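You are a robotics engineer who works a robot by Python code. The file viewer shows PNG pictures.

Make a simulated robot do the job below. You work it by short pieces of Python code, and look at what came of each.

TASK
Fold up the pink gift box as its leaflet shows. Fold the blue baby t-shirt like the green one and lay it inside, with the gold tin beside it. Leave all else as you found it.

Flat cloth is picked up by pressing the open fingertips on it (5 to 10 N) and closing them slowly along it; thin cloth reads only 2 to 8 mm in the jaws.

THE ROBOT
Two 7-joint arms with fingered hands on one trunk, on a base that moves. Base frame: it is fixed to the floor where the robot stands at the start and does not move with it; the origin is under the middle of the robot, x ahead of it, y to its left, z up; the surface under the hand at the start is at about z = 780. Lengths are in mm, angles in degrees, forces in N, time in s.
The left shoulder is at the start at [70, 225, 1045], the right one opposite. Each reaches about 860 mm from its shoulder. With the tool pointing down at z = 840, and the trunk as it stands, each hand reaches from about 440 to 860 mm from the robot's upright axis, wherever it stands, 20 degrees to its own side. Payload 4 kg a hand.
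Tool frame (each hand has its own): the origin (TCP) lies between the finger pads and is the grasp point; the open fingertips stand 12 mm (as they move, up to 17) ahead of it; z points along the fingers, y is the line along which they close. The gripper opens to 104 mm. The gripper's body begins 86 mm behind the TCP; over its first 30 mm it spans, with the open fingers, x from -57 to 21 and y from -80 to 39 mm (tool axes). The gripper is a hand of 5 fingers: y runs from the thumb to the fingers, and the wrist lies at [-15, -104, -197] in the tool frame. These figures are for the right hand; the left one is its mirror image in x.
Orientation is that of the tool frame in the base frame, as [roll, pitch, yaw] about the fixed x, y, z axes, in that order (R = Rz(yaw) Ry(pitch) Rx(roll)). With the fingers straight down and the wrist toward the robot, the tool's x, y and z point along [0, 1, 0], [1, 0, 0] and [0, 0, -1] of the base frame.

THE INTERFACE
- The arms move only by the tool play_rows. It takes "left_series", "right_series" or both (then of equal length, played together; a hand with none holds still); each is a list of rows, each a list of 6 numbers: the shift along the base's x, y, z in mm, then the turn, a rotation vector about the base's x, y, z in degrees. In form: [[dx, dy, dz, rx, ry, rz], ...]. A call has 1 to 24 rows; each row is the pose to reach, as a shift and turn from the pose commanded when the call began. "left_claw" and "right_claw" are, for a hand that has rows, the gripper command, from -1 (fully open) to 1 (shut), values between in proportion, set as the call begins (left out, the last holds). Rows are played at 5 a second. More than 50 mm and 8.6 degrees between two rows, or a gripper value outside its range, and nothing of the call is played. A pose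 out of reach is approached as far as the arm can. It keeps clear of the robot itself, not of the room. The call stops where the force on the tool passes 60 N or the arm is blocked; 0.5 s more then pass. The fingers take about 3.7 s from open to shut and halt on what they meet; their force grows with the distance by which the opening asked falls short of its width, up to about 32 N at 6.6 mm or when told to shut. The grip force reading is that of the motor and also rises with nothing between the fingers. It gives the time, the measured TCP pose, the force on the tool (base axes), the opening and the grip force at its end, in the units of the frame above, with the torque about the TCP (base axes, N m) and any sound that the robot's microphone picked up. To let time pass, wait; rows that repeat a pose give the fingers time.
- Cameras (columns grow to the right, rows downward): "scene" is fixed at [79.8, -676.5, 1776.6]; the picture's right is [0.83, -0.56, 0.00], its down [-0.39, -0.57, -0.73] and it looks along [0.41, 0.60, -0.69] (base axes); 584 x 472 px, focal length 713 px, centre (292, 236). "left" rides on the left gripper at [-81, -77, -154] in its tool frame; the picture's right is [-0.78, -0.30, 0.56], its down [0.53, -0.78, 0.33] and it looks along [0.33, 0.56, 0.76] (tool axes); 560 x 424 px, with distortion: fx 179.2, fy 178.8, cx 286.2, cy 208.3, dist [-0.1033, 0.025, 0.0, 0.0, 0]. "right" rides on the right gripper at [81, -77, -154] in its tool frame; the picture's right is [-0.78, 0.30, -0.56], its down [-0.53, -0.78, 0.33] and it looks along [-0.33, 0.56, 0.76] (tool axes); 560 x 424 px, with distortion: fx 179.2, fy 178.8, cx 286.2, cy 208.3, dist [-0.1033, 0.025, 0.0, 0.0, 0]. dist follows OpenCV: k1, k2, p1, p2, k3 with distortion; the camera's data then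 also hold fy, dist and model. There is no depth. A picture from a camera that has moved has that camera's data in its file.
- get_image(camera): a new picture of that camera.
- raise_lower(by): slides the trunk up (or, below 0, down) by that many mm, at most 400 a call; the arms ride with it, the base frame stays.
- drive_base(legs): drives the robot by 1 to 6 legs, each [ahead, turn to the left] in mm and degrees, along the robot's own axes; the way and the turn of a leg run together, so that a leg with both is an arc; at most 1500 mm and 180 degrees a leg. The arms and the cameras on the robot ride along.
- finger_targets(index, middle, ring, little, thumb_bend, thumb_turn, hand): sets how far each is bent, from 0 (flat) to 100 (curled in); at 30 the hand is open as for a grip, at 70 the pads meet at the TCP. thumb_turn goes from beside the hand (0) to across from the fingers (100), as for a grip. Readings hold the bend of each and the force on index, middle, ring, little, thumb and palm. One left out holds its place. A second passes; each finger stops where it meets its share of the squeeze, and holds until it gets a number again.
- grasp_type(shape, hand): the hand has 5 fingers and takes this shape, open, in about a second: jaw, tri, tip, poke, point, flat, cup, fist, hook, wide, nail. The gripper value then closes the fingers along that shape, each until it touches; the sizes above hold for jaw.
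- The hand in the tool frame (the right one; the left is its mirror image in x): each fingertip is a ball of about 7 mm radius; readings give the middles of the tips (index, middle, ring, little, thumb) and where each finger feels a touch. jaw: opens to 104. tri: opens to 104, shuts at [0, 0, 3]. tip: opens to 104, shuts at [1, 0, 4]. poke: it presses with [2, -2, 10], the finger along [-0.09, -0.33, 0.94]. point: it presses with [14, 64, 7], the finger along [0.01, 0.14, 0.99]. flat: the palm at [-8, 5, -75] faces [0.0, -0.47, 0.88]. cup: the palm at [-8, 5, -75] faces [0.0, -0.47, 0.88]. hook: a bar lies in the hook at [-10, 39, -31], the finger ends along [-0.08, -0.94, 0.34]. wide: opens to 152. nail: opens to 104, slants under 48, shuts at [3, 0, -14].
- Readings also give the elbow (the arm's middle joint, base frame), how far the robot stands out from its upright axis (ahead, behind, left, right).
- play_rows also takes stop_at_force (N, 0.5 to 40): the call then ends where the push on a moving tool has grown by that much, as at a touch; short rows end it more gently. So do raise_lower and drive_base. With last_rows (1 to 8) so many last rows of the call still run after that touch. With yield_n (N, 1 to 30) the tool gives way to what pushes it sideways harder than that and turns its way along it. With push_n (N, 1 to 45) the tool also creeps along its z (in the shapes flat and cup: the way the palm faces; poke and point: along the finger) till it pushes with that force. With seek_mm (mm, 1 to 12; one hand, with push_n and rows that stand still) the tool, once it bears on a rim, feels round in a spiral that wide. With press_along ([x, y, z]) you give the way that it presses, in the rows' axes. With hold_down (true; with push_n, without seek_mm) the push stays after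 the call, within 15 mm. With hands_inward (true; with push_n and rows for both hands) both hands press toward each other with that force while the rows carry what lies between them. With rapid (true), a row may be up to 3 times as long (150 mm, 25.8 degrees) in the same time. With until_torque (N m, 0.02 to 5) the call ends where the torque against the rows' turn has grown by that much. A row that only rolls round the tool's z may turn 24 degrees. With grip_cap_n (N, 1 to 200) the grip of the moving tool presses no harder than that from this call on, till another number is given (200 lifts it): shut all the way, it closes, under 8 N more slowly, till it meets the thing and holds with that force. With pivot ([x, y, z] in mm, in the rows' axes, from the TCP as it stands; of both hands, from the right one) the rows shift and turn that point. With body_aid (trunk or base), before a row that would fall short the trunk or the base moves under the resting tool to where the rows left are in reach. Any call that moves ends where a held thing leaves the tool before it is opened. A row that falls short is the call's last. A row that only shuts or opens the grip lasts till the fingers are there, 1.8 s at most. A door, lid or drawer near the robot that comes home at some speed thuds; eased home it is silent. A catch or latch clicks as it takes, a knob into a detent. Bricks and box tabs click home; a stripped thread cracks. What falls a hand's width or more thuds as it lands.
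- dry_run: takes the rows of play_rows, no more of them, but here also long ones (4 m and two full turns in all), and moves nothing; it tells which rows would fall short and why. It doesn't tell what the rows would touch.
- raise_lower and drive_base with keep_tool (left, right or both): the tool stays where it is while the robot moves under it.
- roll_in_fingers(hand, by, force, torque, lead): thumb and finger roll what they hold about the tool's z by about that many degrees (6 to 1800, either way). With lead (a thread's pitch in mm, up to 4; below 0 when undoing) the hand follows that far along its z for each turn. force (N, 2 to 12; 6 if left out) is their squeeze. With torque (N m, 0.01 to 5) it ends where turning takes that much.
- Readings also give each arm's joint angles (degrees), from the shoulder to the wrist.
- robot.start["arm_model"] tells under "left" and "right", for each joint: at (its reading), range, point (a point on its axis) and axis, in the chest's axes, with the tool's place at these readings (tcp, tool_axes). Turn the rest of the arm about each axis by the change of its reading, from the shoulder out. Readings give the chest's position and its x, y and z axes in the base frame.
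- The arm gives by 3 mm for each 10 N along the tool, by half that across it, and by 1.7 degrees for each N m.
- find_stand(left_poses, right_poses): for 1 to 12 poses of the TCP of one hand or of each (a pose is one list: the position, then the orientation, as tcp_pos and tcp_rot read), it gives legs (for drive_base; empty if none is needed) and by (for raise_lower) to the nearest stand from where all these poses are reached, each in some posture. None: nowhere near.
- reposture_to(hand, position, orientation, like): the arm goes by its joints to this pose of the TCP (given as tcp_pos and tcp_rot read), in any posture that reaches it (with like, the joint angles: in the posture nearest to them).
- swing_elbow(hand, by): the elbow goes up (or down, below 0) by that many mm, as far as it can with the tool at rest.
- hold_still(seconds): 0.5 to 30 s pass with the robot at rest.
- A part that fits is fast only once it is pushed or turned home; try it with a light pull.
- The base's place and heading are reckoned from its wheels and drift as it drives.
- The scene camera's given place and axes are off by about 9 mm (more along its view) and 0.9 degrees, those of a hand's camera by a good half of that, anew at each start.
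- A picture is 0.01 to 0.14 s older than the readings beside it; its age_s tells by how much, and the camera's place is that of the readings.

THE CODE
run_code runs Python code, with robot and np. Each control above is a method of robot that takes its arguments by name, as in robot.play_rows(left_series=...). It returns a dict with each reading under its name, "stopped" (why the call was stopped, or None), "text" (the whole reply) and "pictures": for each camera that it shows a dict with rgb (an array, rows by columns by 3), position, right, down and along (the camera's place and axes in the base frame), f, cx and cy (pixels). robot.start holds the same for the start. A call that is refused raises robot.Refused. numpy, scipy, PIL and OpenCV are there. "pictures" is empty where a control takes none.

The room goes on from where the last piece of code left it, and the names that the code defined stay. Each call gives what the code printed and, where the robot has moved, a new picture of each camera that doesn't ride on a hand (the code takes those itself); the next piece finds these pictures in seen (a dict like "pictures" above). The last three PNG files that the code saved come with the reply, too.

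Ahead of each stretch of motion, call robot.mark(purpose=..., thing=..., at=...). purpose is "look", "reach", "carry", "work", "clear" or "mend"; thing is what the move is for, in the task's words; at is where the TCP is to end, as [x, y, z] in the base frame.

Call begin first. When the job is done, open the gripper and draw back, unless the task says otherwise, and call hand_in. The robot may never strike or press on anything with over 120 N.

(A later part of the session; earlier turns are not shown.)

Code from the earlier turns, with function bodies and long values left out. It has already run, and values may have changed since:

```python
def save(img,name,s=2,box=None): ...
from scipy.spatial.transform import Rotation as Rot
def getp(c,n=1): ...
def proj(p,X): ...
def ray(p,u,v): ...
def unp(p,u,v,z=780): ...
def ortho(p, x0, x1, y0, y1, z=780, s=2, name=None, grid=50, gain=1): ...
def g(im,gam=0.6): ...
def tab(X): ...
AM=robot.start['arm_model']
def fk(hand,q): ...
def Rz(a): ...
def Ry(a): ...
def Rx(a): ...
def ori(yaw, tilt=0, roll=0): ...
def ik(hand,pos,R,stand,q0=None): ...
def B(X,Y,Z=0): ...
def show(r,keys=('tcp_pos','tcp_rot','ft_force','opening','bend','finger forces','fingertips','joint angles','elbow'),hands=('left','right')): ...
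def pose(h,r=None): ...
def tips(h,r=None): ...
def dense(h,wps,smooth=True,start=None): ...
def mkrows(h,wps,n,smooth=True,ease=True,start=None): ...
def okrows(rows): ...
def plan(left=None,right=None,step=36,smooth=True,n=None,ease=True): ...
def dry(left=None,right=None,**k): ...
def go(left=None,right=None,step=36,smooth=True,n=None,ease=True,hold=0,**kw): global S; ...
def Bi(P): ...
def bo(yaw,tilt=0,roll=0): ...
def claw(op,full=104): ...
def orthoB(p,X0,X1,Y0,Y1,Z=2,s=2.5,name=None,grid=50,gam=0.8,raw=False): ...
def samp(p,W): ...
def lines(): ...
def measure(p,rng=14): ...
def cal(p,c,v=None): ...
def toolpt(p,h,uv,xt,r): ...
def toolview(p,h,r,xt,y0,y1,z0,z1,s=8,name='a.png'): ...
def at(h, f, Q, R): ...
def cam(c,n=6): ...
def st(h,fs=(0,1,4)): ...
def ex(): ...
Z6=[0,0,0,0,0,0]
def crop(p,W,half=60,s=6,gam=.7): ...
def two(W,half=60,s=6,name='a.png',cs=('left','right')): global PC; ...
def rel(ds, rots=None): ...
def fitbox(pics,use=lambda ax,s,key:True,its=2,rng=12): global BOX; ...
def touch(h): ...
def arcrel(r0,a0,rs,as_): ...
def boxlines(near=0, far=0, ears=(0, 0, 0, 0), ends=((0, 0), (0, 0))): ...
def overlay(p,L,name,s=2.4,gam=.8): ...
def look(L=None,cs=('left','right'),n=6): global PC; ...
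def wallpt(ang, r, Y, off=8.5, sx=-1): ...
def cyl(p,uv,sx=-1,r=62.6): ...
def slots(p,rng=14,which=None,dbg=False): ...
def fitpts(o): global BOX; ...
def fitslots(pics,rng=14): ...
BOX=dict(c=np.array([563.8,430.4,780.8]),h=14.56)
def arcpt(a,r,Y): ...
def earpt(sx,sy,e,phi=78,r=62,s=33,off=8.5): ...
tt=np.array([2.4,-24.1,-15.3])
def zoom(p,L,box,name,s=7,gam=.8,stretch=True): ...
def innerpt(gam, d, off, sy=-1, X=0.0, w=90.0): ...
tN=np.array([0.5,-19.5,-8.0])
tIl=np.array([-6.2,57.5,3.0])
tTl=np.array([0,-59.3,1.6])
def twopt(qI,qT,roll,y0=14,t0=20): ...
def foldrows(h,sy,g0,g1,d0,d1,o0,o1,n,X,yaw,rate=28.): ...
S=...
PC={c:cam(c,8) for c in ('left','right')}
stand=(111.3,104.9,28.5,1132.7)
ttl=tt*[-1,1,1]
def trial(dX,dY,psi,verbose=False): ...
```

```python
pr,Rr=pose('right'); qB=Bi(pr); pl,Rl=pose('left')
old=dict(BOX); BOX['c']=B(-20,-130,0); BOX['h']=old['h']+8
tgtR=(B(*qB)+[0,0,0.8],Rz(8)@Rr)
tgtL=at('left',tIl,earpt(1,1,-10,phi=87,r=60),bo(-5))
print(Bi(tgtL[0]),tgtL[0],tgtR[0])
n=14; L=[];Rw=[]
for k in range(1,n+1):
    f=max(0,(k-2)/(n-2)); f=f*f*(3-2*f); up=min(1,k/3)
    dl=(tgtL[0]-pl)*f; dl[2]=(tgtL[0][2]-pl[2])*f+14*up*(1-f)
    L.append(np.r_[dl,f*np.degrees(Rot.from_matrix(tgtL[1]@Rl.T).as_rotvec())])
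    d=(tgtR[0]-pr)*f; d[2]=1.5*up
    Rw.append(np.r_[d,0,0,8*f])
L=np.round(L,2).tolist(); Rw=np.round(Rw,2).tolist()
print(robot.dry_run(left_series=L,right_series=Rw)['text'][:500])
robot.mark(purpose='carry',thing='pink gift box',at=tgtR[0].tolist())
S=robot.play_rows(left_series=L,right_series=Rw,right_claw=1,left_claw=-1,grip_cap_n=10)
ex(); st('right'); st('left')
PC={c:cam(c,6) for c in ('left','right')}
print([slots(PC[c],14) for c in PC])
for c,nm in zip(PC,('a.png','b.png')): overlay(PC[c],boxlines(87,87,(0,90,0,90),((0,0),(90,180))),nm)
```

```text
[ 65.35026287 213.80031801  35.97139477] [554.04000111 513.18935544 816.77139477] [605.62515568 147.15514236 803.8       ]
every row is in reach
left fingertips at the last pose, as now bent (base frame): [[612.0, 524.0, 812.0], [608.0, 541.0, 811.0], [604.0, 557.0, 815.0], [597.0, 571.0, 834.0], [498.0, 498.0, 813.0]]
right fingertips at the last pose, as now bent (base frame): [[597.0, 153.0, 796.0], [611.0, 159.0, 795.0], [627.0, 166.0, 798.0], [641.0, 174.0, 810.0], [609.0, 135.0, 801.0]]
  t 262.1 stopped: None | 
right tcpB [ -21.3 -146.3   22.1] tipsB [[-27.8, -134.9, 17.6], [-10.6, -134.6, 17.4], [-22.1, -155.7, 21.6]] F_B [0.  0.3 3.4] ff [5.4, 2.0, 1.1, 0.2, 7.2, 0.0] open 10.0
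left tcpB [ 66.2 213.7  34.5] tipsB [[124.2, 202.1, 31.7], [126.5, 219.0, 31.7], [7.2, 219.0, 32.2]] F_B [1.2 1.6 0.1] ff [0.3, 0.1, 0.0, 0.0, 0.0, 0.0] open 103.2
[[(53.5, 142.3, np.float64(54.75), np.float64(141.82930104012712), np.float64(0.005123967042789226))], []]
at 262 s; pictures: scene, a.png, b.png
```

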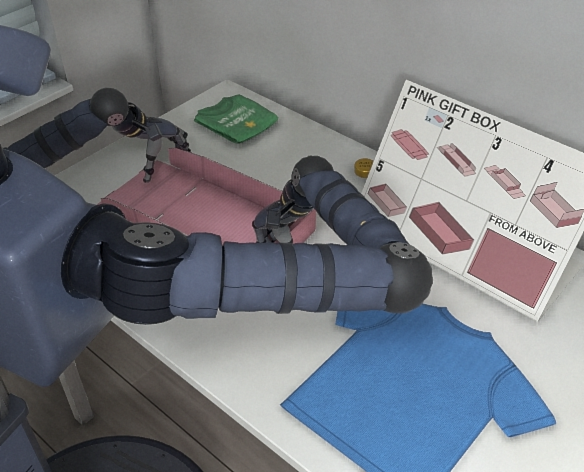

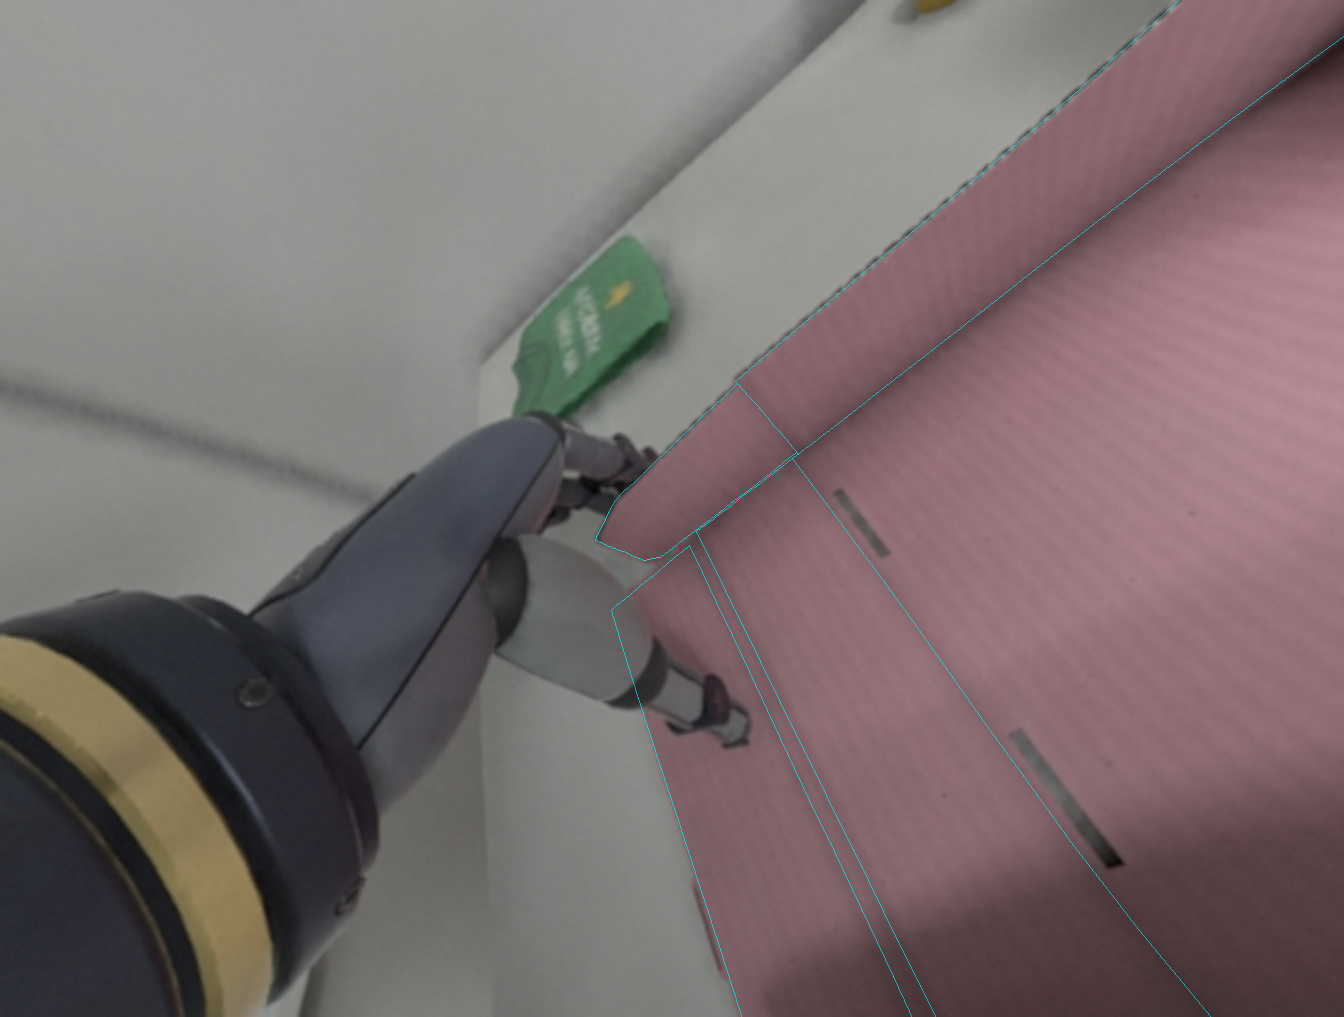

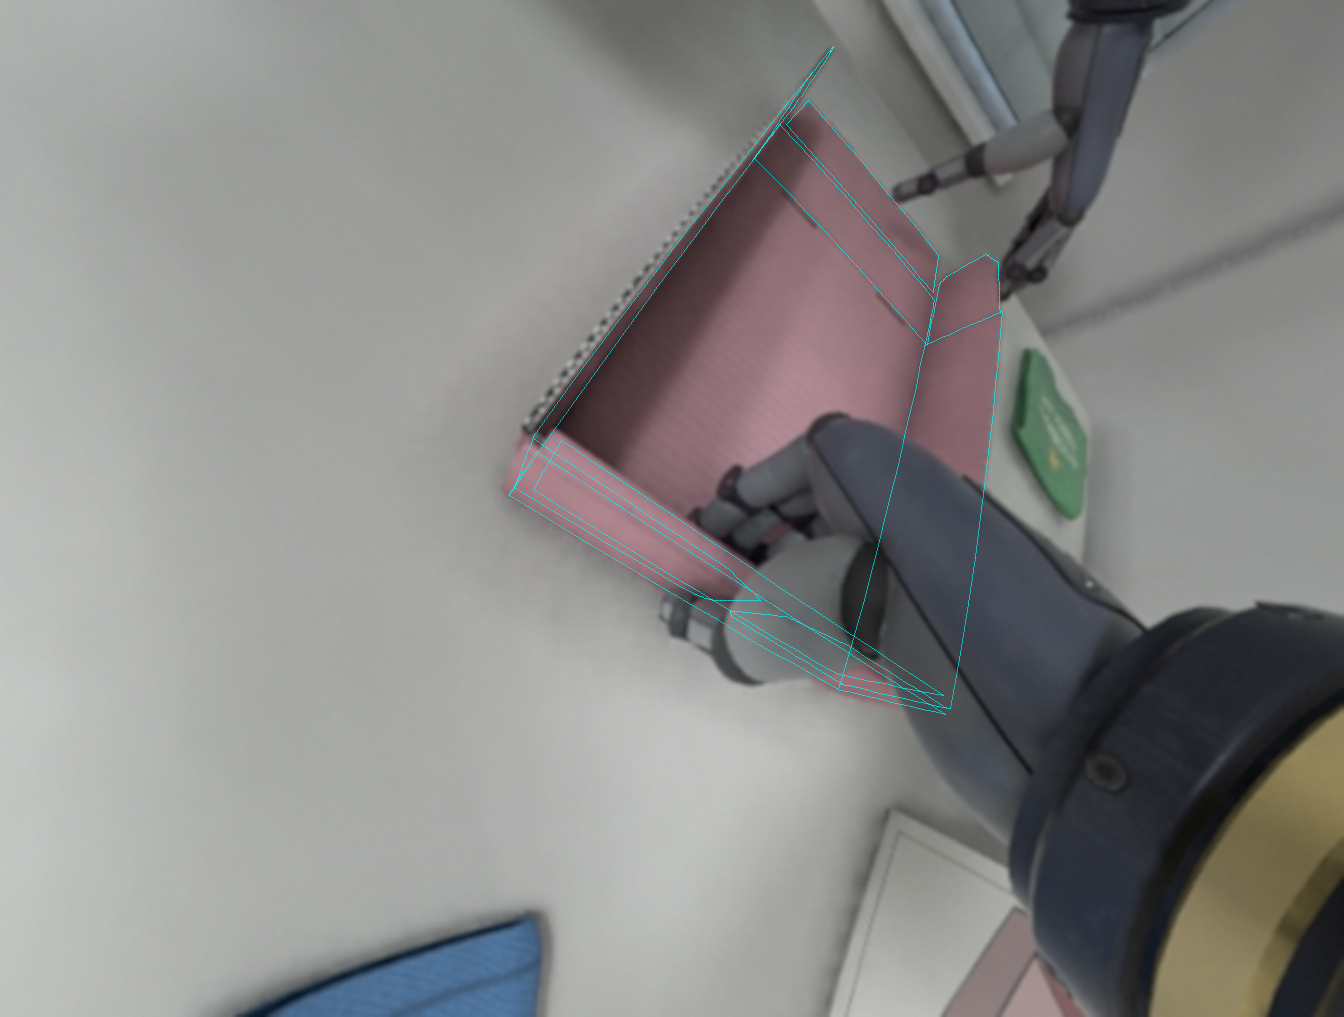

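```python
robot.mark(purpose='reach',thing='pink gift box: base, to hold it down',at=B(0,-52,14).tolist())
p0,R0=pose('right')
S=robot.play_rows(right_series=rel([(0,0,1),(0,0,4),(0,0,12)],[(1,0,0),(3,0,0),(6,0,0)]),right_claw=claw(44),grip_cap_n=200)
ex()
go(right=[(B(-19,-143,70),bo(86,0)),(B(-14,-120,90),bo(80,0)),(B(-4,-72,70),bo(68,0)),(B(0,-53,34),bo(65,0)),(B(0,-52,17),bo(65,0))],step=24)
ex(); st('right',(0,1,2,4))
S=robot.play_rows(right_series=[Z6]*4,push_n=18,press_along=[0,0,-1],hold_down=True)
ex(); st('right',(0,1,2,4)); st('left')
PC={c:cam(c,6) for c in ('left','right')}
print([slots(PC[c],14) for c in PC])
for c,nm in zip(PC,('a.png','b.png')): overlay(PC[c],boxlines(87,87,(0,90,0,90),((0,0),(90,180))),nm)
```

```text
t 263.1 stopped: None | 
  t 265.4 stopped: None | 
right tcpB [ -0.7 -51.7  16.7] tipsB [[5.2, -23.0, 12.9], [22.1, -29.4, 12.5], [36.5, -36.2, 16.3], [-13.5, -79.2, 14.4]] F_B [ 0.8 -1.5  0.3] ff [0.1, 0.0, 0.1, 0.0, 0.0, 0.0] open 45.0
  t 266.6 stopped: None | 
right tcpB [  0.2 -50.3  13.9] tipsB [[6.6, -22.6, 10.0], [23.1, -28.1, 9.8], [37.5, -34.8, 13.7], [-11.9, -79.0, 11.4]] F_B [-0.2 -2.  20.3] ff [3.9, 0.1, 0.0, 0.0, 17.0, 0.0] open 44.0
left tcpB [ 64.9 213.7  35.1] tipsB [[122.9, 202.0, 32.3], [125.2, 218.9, 32.3], [5.9, 219.1, 32.8]] F_B [0.2 0.5 0. ] ff [0.2, 0.1, 0.1, 0.0, 0.0, 0.0] open 103.2
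[[(53.5, 142.3, np.float64(54.5), np.float64(139.52444647143062), np.float64(0.0051021891514613175))], [(53.5, 142.3, np.float64(55.0), np.float64(139.287732423569), np.float64(0.003145821585799734))]]
at 267 s; pictures: scene, a.png, b.png
```

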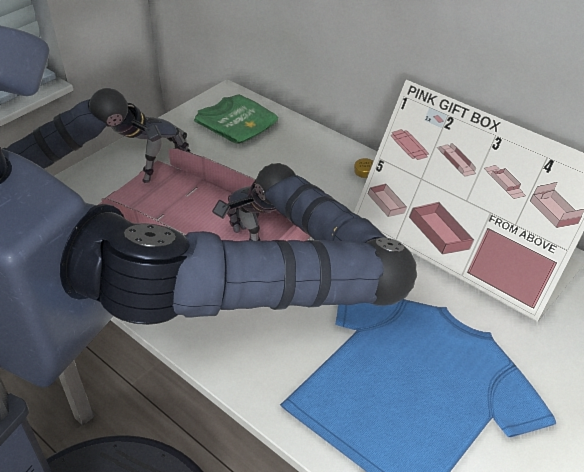

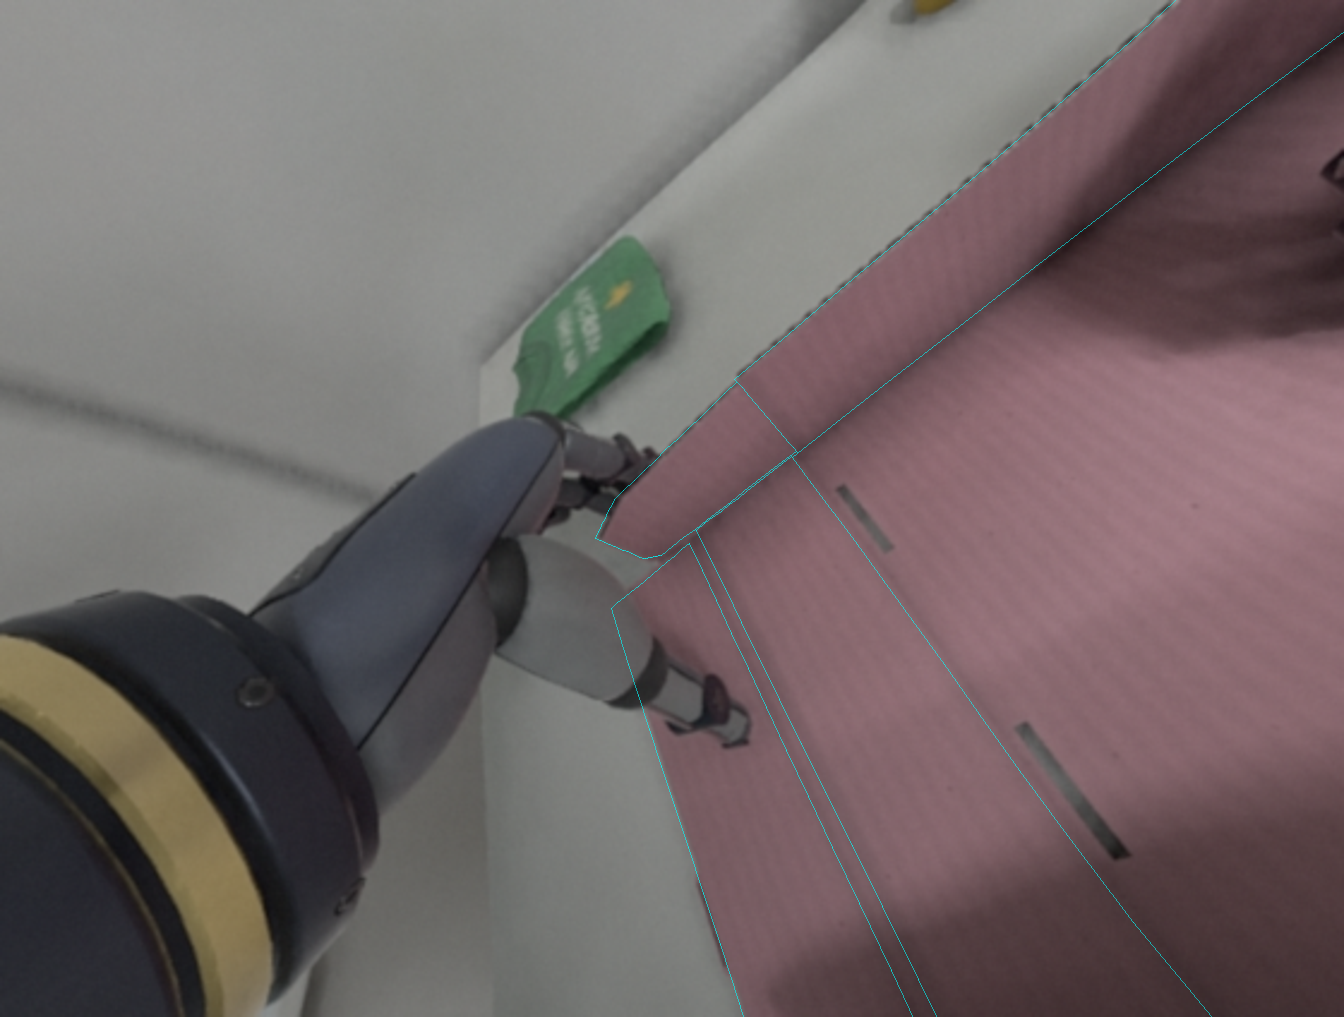

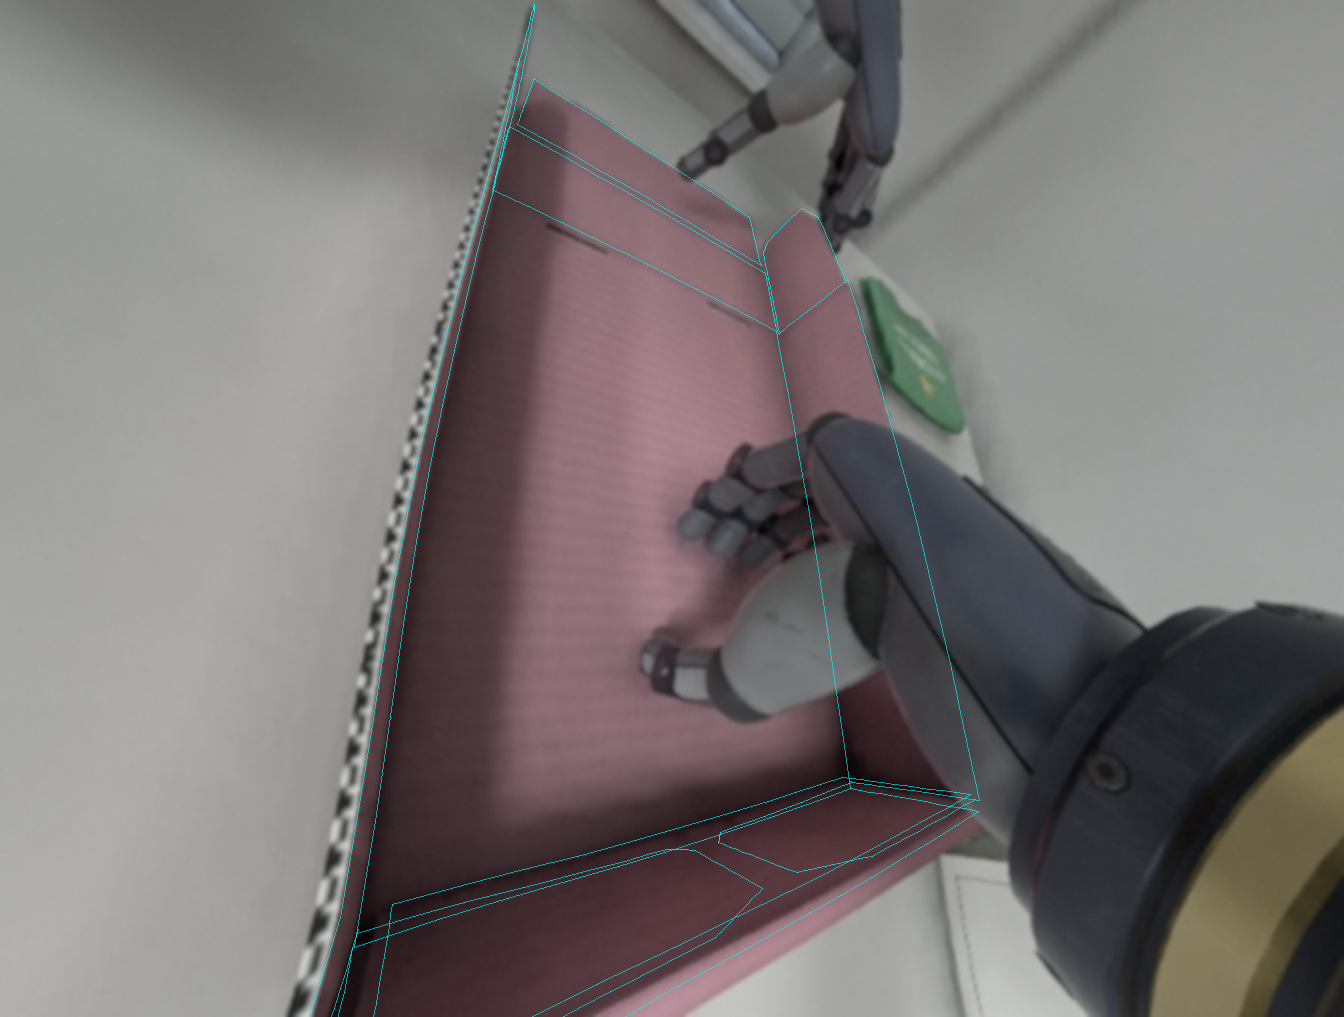

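```python
BOX['c']=B(1,-3,0)
print(Bi(PC['right']['position']).round(),Bi(PC['left']['position']).round())
w1=[at('left',tIl,earpt(1,1,e,phi=87,r=60),bo(-5)) for e in (10,30,50,70,90,110,128)]
robot.mark(purpose='work',thing='pink gift box: far left ear',at=w1[-1][0].tolist())
go(left=w1,step=16); ex(); st('left'); st('right')
a=earpt(1,1,128,phi=87,r=60)
s0=earpt(-1,1,-11,phi=87,r=58)
w2=[at('left',tIl,a+[-2,12,22],bo(-4)),at('left',tIl,a+[-10,35,50],bo(0)),at('left',tTl,s0+[14,-22,58],bo(9)),at('left',tTl,s0+[0,0,42],bo(12)),at('left',tTl,s0+[0,0,18],bo(12)),at('left',tTl,s0,bo(12))]
dry(left=w2)
robot.mark(purpose='reach',thing='pink gift box: near left ear',at=w2[-1][0].tolist())
go(left=w2,step=24); ex(); st('left'); st('right')
look(boxlines(87,87,(0,90,67,90),((0,0),(90,180))))
```

```text
[-104.  -80.  161.] [-19. 143. 183.]
  t 269.6 stopped: None | 
left tcpB [ -4.9 126.4  39.2] tipsB [[43.1, 115.8, 33.7], [55.3, 132.1, 35.9], [-64.0, 131.4, 37.4]] F_B [-0.9  1.8  0.3] ff [0.4, 0.0, 0.0, 0.0, 0.1, 0.0] open 101.0
right tcpB [ -1.8 -47.   13.9] tipsB [[4.8, -18.1, 9.8], [21.0, -24.7, 9.9], [-13.5, -74.9, 10.7]] F_B [-2.3 -2.9 18.1] ff [7.7, 0.0, 0.0, 0.0, 10.5, 0.1] open 44.2
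dry 6 every row is in reach
left fingertips at the last pose, as now bent (base frame): [[480.0, 484.0, 810.0], [479.0, 503.0, 811.0], [470.0, 518.0, 815.0], [460.0, 529.0, 834.0], [387.0, 429.0, 813.0]]
  t 272.5 stopped: None | 
left tcpB [-64.8 212.4  34.6] tipsB [[-7.6, 217.9, 32.5], [-8.8, 235.1, 31.4], [-122.8, 200.2, 32.7]] F_B [-0.2 -0.  -0.3] ff [0.0, 0.0, 0.0, 0.0, 0.1, 0.0] open 103.5
right tcpB [ -1.6 -47.1  13.4] tipsB [[5.0, -18.2, 9.3], [20.3, -25.1, 10.4], [-14.6, -75.9, 11.4]] F_B [-0.2 -1.4 16.1] ff [10.8, 0.2, 0.0, 0.0, 7.2, 0.1] open 45.5
at 272 s; pictures: scene, a.png, b.png
```

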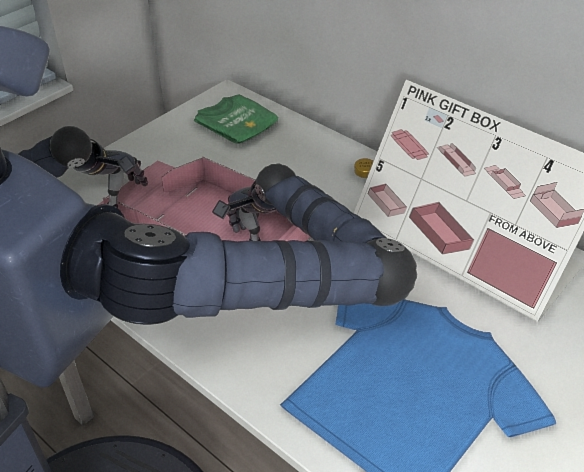

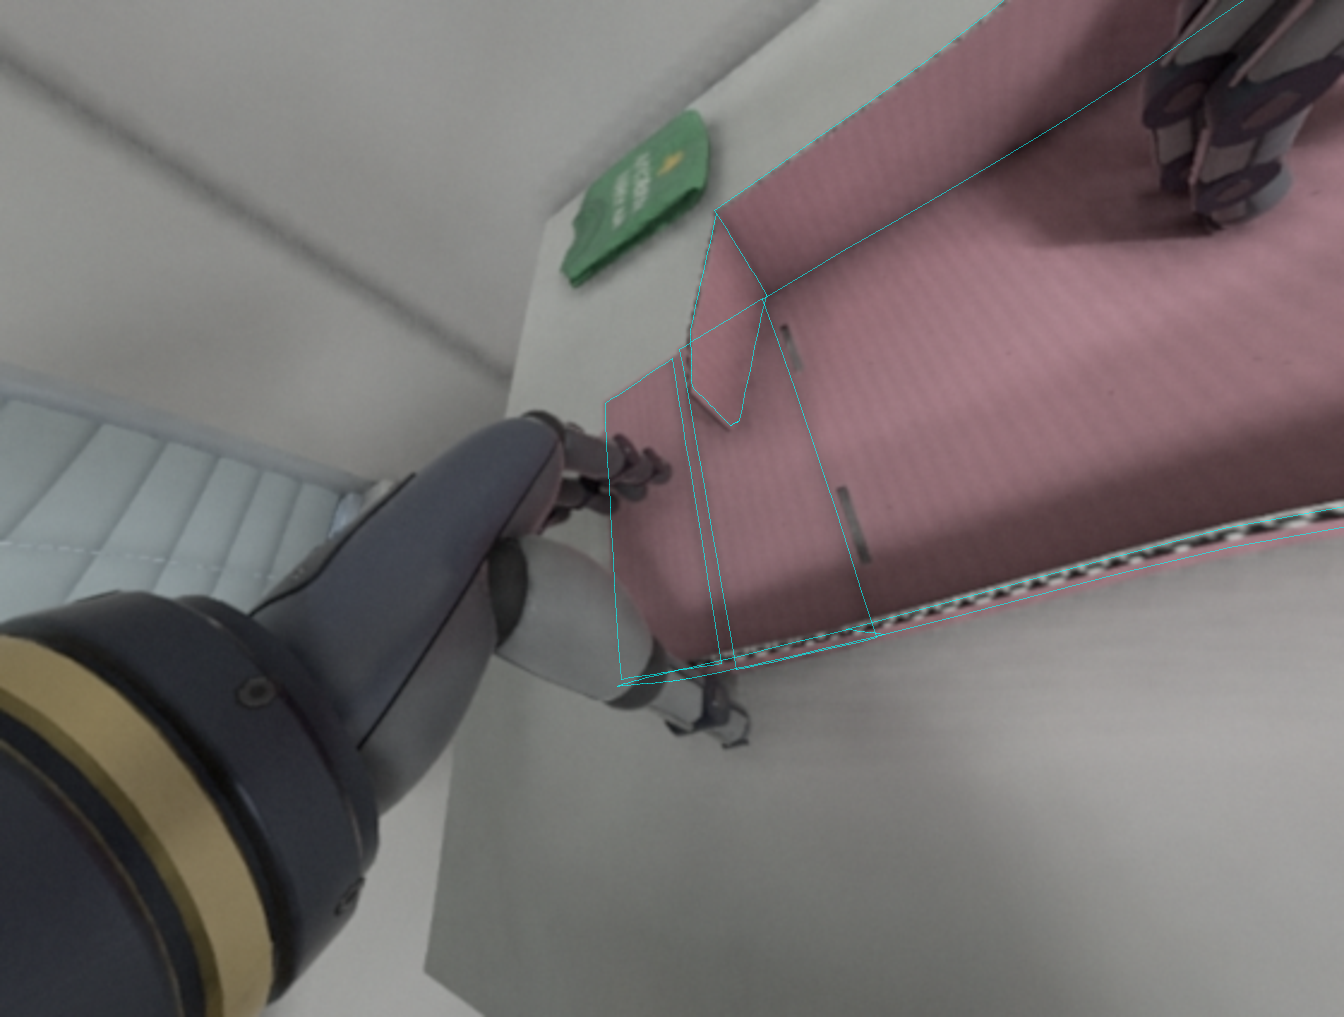

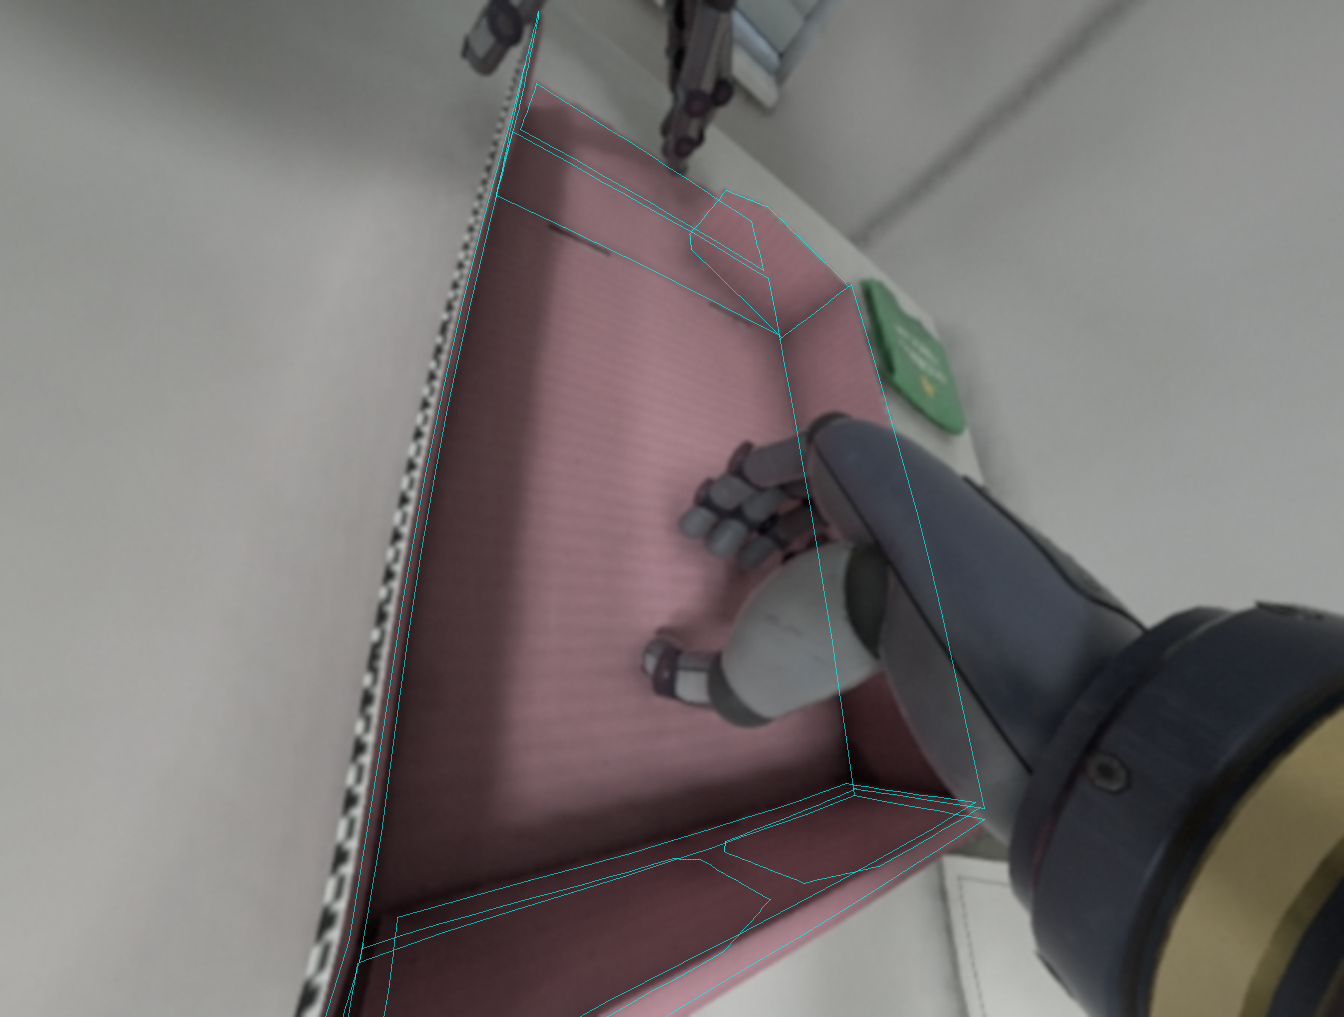

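```python
w1=[at('left',tTl,earpt(-1,1,e,phi=87,r=58),bo(12)) for e in (10,30,50,70,90,110,126)]
robot.mark(purpose='work',thing='pink gift box: near left ear',at=w1[-1][0].tolist())
go(left=w1,step=16,hold=1); ex(); st('left'); st('right')
a=earpt(-1,1,126,phi=87,r=58)
ttl=tt*[-1,1,1]; tNl=tN*[-1,1,1]
pre=at('left',ttl,(-12,291,45),bo(-93,-6))
w2=[at('left',tTl,a+[0,14,24],bo(11)),at('left',tTl,a+[0,45,52],bo(2)),(B(-5,215,88),bo(-35)),(B(-10,255,65),bo(-72,-4)),pre]
dry(left=w2)
robot.mark(purpose='reach',thing='pink gift box: left end flap',at=pre[0].tolist())
go(left=w2,step=24); ex(); st('left')
S=robot.grasp_type(shape='nail',hand='left'); ex(); st('left'); st('right')
look(boxlines(87,87,(67,90,67,90),((0,0),(90,180))))
print([slots(PC[c],14) for c in PC])
```

```text
t 275.1 stopped: None | 
left tcpB [  6.8 130.3  39.1] tipsB [[65.6, 137.2, 36.7], [62.6, 153.4, 35.9], [-46.8, 118.3, 37.0]] F_B [ 0.8  1.1 -0.5] ff [0.6, 0.1, 0.0, 0.0, 0.4, 0.0] open 93.8
right tcpB [ -1.5 -47.5  14.3] tipsB [[5.5, -19.1, 9.5], [20.2, -26.1, 10.5], [-14.2, -74.2, 10.8]] F_B [-0.7 -2.3 18.9] ff [4.7, 0.0, 0.1, 0.1, 16.3, 0.0] open 40.5
dry 18 every row is in reach
left fingertips at the last pose, as now bent (base frame): [[478.0, 476.0, 798.0], [494.0, 482.0, 797.0], [511.0, 486.0, 801.0], [525.0, 491.0, 820.0], [447.0, 585.0, 811.0]]
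  t 281.5 stopped: None | 
left tcpB [-10.9 267.8  26.6] tipsB [[-20.0, 210.9, 18.0], [-3.5, 208.4, 17.3], [-7.4, 325.7, 31.0]] F_B [-0.2  0.8  0.3] ff [0.1, 0.1, 0.0, 0.0, 0.0, 0.0] open 103.2
  t 282.4 stopped: None | 
left tcpB [-10.9 267.8  26.8] tipsB [[-14.1, 210.1, 18.5], [-1.6, 265.3, 71.2], [-7.5, 325.7, 31.2]] F_B [-0.3  0.8  0.2] ff [0.1, 0.0, 0.1, 0.1, 0.0, 0.0] open 97.8
right tcpB [ -1.1 -47.   13.8] tipsB [[5.3, -18.3, 9.9], [20.6, -25.6, 10.1], [-13.1, -73.6, 10.2]] F_B [-2.2 -2.5 18.9] ff [2.0, 6.6, 0.1, 0.0, 12.0, 0.1] open 44.0
[[], []]
at 284 s; pictures: scene, a.png, b.png
```

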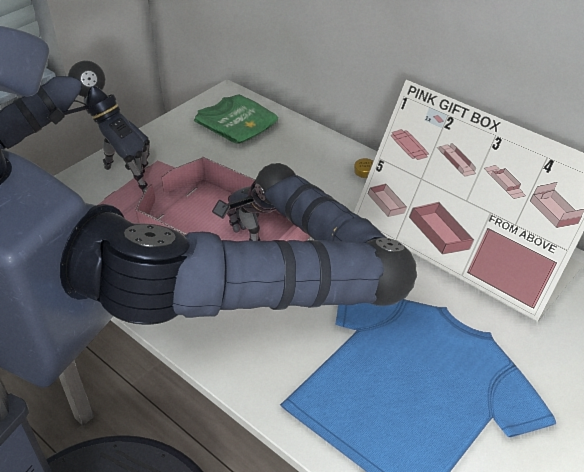

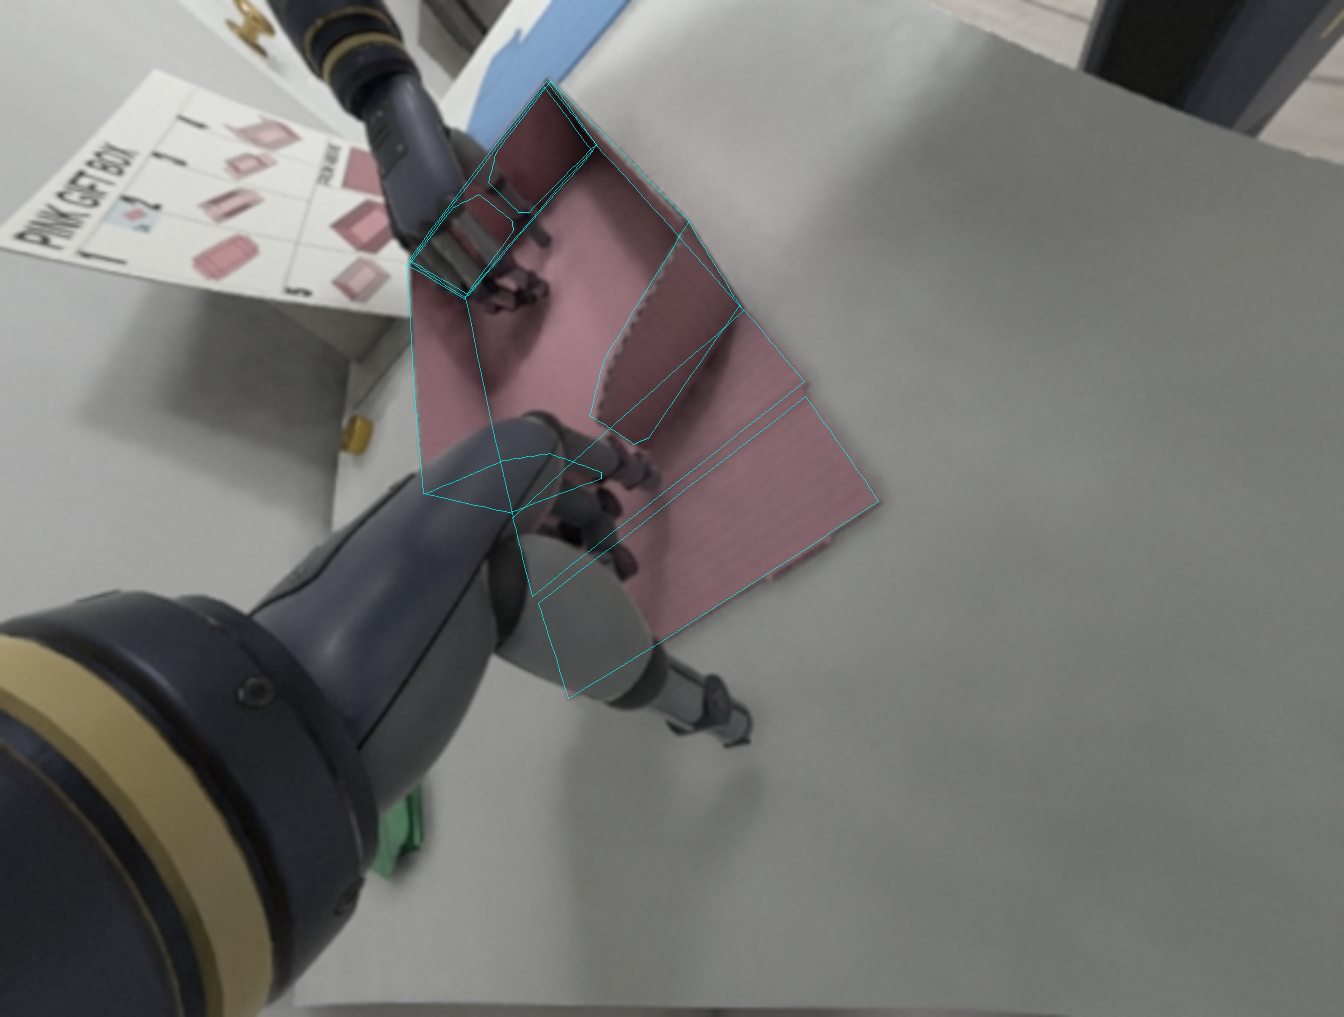

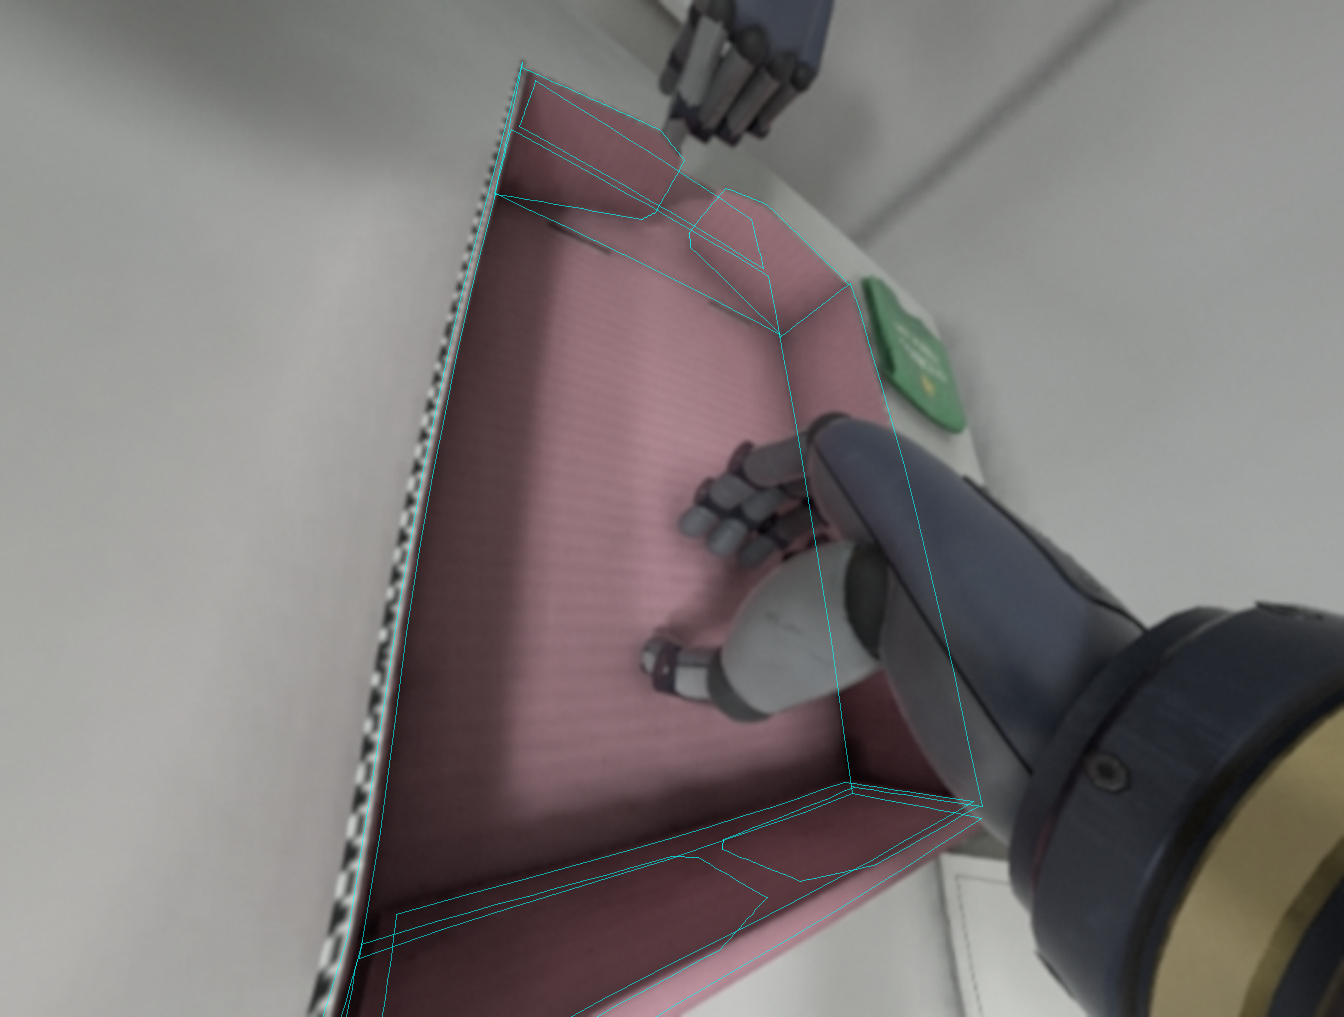

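```python
R=bo(-93,-6)
go(left=[at('left',ttl,(-12,291,34),R)],n=12,left_claw=claw(34)); ex(); print(S['left_fingertips'],S['left_opening'])
S=robot.finger_targets(index=92,hand='left'); ex(); print(S['left_fingertips'],S['left_bend'])
go(left=[at('left',ttl,(-12,291,12),R)],n=4); ex(); st('left'); print(S['left_fingertips'])
two(B(-12,280,2),half=45,s=7,cs=('left',))
zoom(PC['left'],boxlines(87,87,(67,90,67,90),((0,0),(90,180))),(240,180,380,300),'b.png',s=8,stretch=False)
```

```text
t 290.3 stopped: None | 
[[-2.4, 23.7, -14.7], [9.3, -2.8, -46.4], [25.1, -7.3, -55.2], [36.4, -9.8, -62.1], [-2.4, -24.5, -15.7]] 34.2
  t 291.6 stopped: None | 
[[-7.3, 10.9, -21.0], [9.3, -2.8, -46.4], [25.1, -7.3, -55.2], [36.4, -9.8, -62.1], [-2.4, -24.5, -15.7]] [77.0, 93.0, 95.0, 96.0, 49.0, 100.0]
  t 292.9 stopped: None | 
left tcpB [-10.  268.7  -5.5] tipsB [[-17.5, 268.8, 26.8], [-1.1, 266.3, 41.0], [-11.3, 291.6, 12.6]] F_B [0.2 0.2 0.3] ff [0.0, 0.1, 0.1, 0.1, 0.0, 0.0] open 12.8
[[-7.3, -3.0, -32.2], [9.3, -2.8, -46.4], [25.1, -7.3, -55.2], [36.4, -9.8, -62.1], [-2.4, -24.5, -15.7]]
at 293 s; pictures: scene, a.png, b.png
```

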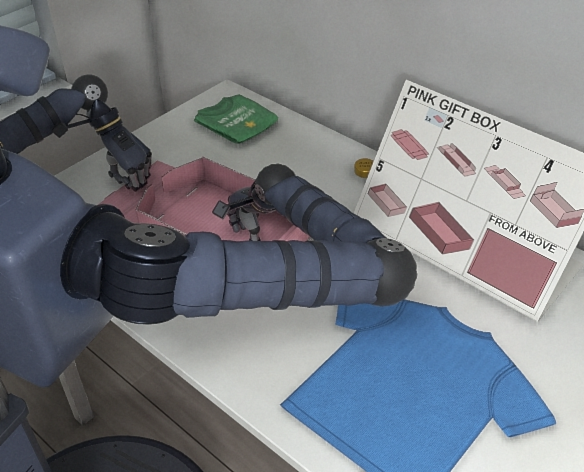

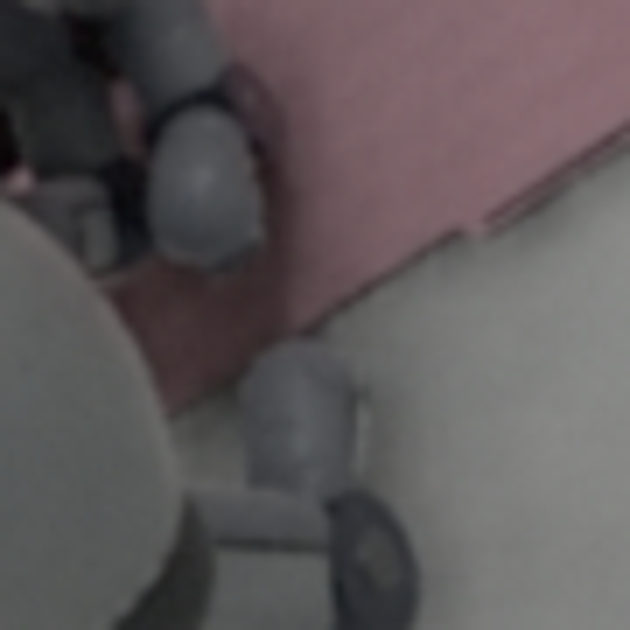

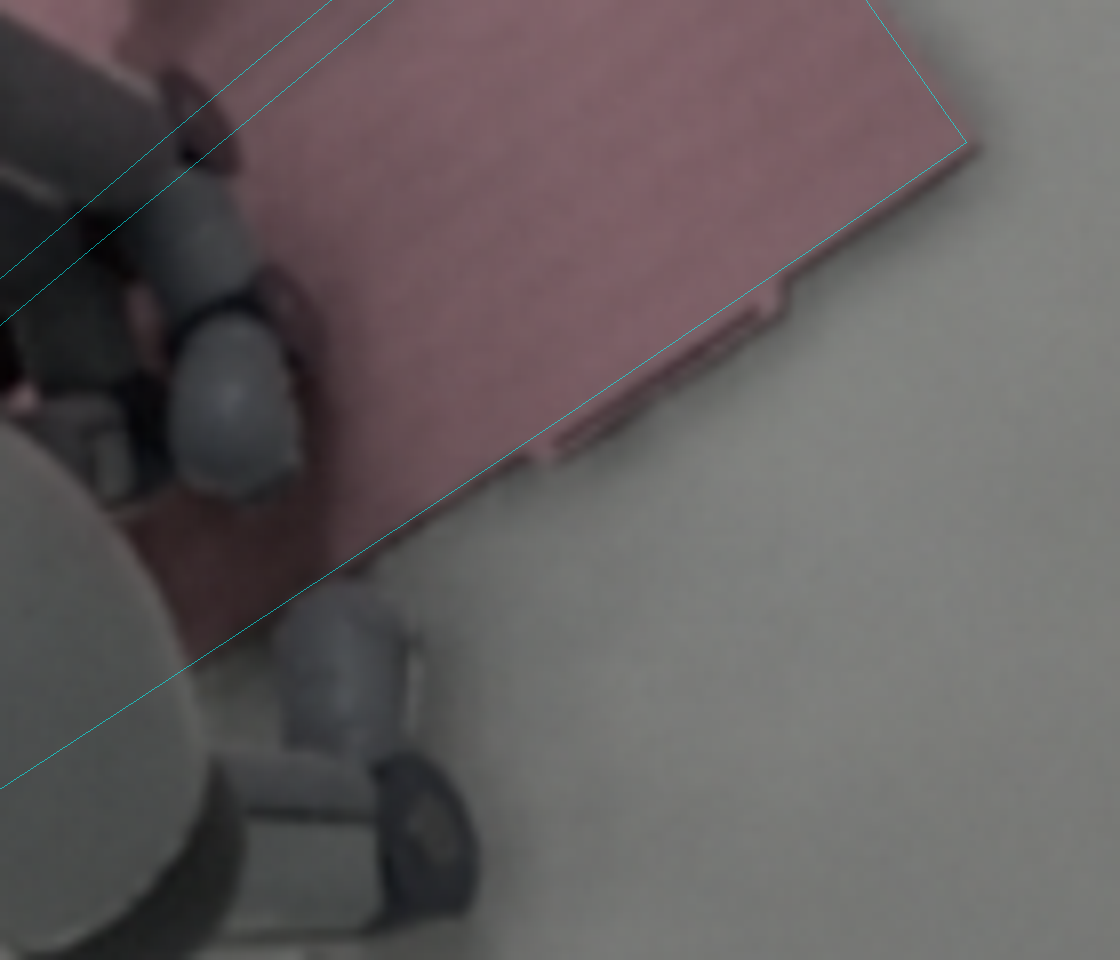

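```python
robot.mark(purpose='work',thing='pink gift box: left end wall',at=at('left',ttl,(-12,148,128),R)[0].tolist())
S=robot.play_rows(left_series=rel([(0,0,0)]*3+[(0,-y,0) for y in (2,4,6,8,10,12,13.3,13.3)]),push_n=4.5,press_along=[0,0,-1])
ex(); st('left'); st('right'); touch('left')
PC={'left':cam('left')}
zoom(PC['left'],boxlines(87,87,(67,90,67,90),((0,0),(90,180))),(240,180,380,300),'b.png',s=8,stretch=False)
```

```text
t 295.2 stopped: None | 
left tcpB [ -9.9 259.3 -10.4] tipsB [[-13.2, 270.5, 33.5], [-1.0, 256.7, 36.1], [-10.3, 285.0, 7.6]] F_B [ 0.5 10.6  5.9] ff [0.0, 0.0, 0.0, 0.1, 12.1, 0.0] open 15.5
right tcpB [ -1.4 -46.3  13. ] tipsB [[3.9, -20.8, 9.7], [19.6, -25.1, 10.5], [-11.2, -67.5, 10.1]] F_B [ 0.6 -2.1 18.1] ff [4.9, 0.6, 0.1, 0.1, 12.1, 0.0] open 41.0
left_touch: [-, -, -, -, [1.5, -21.1, -7.7]] B: [[-7.4, 279.4, -0.5]]
at 295 s; pictures: scene, b.png
```

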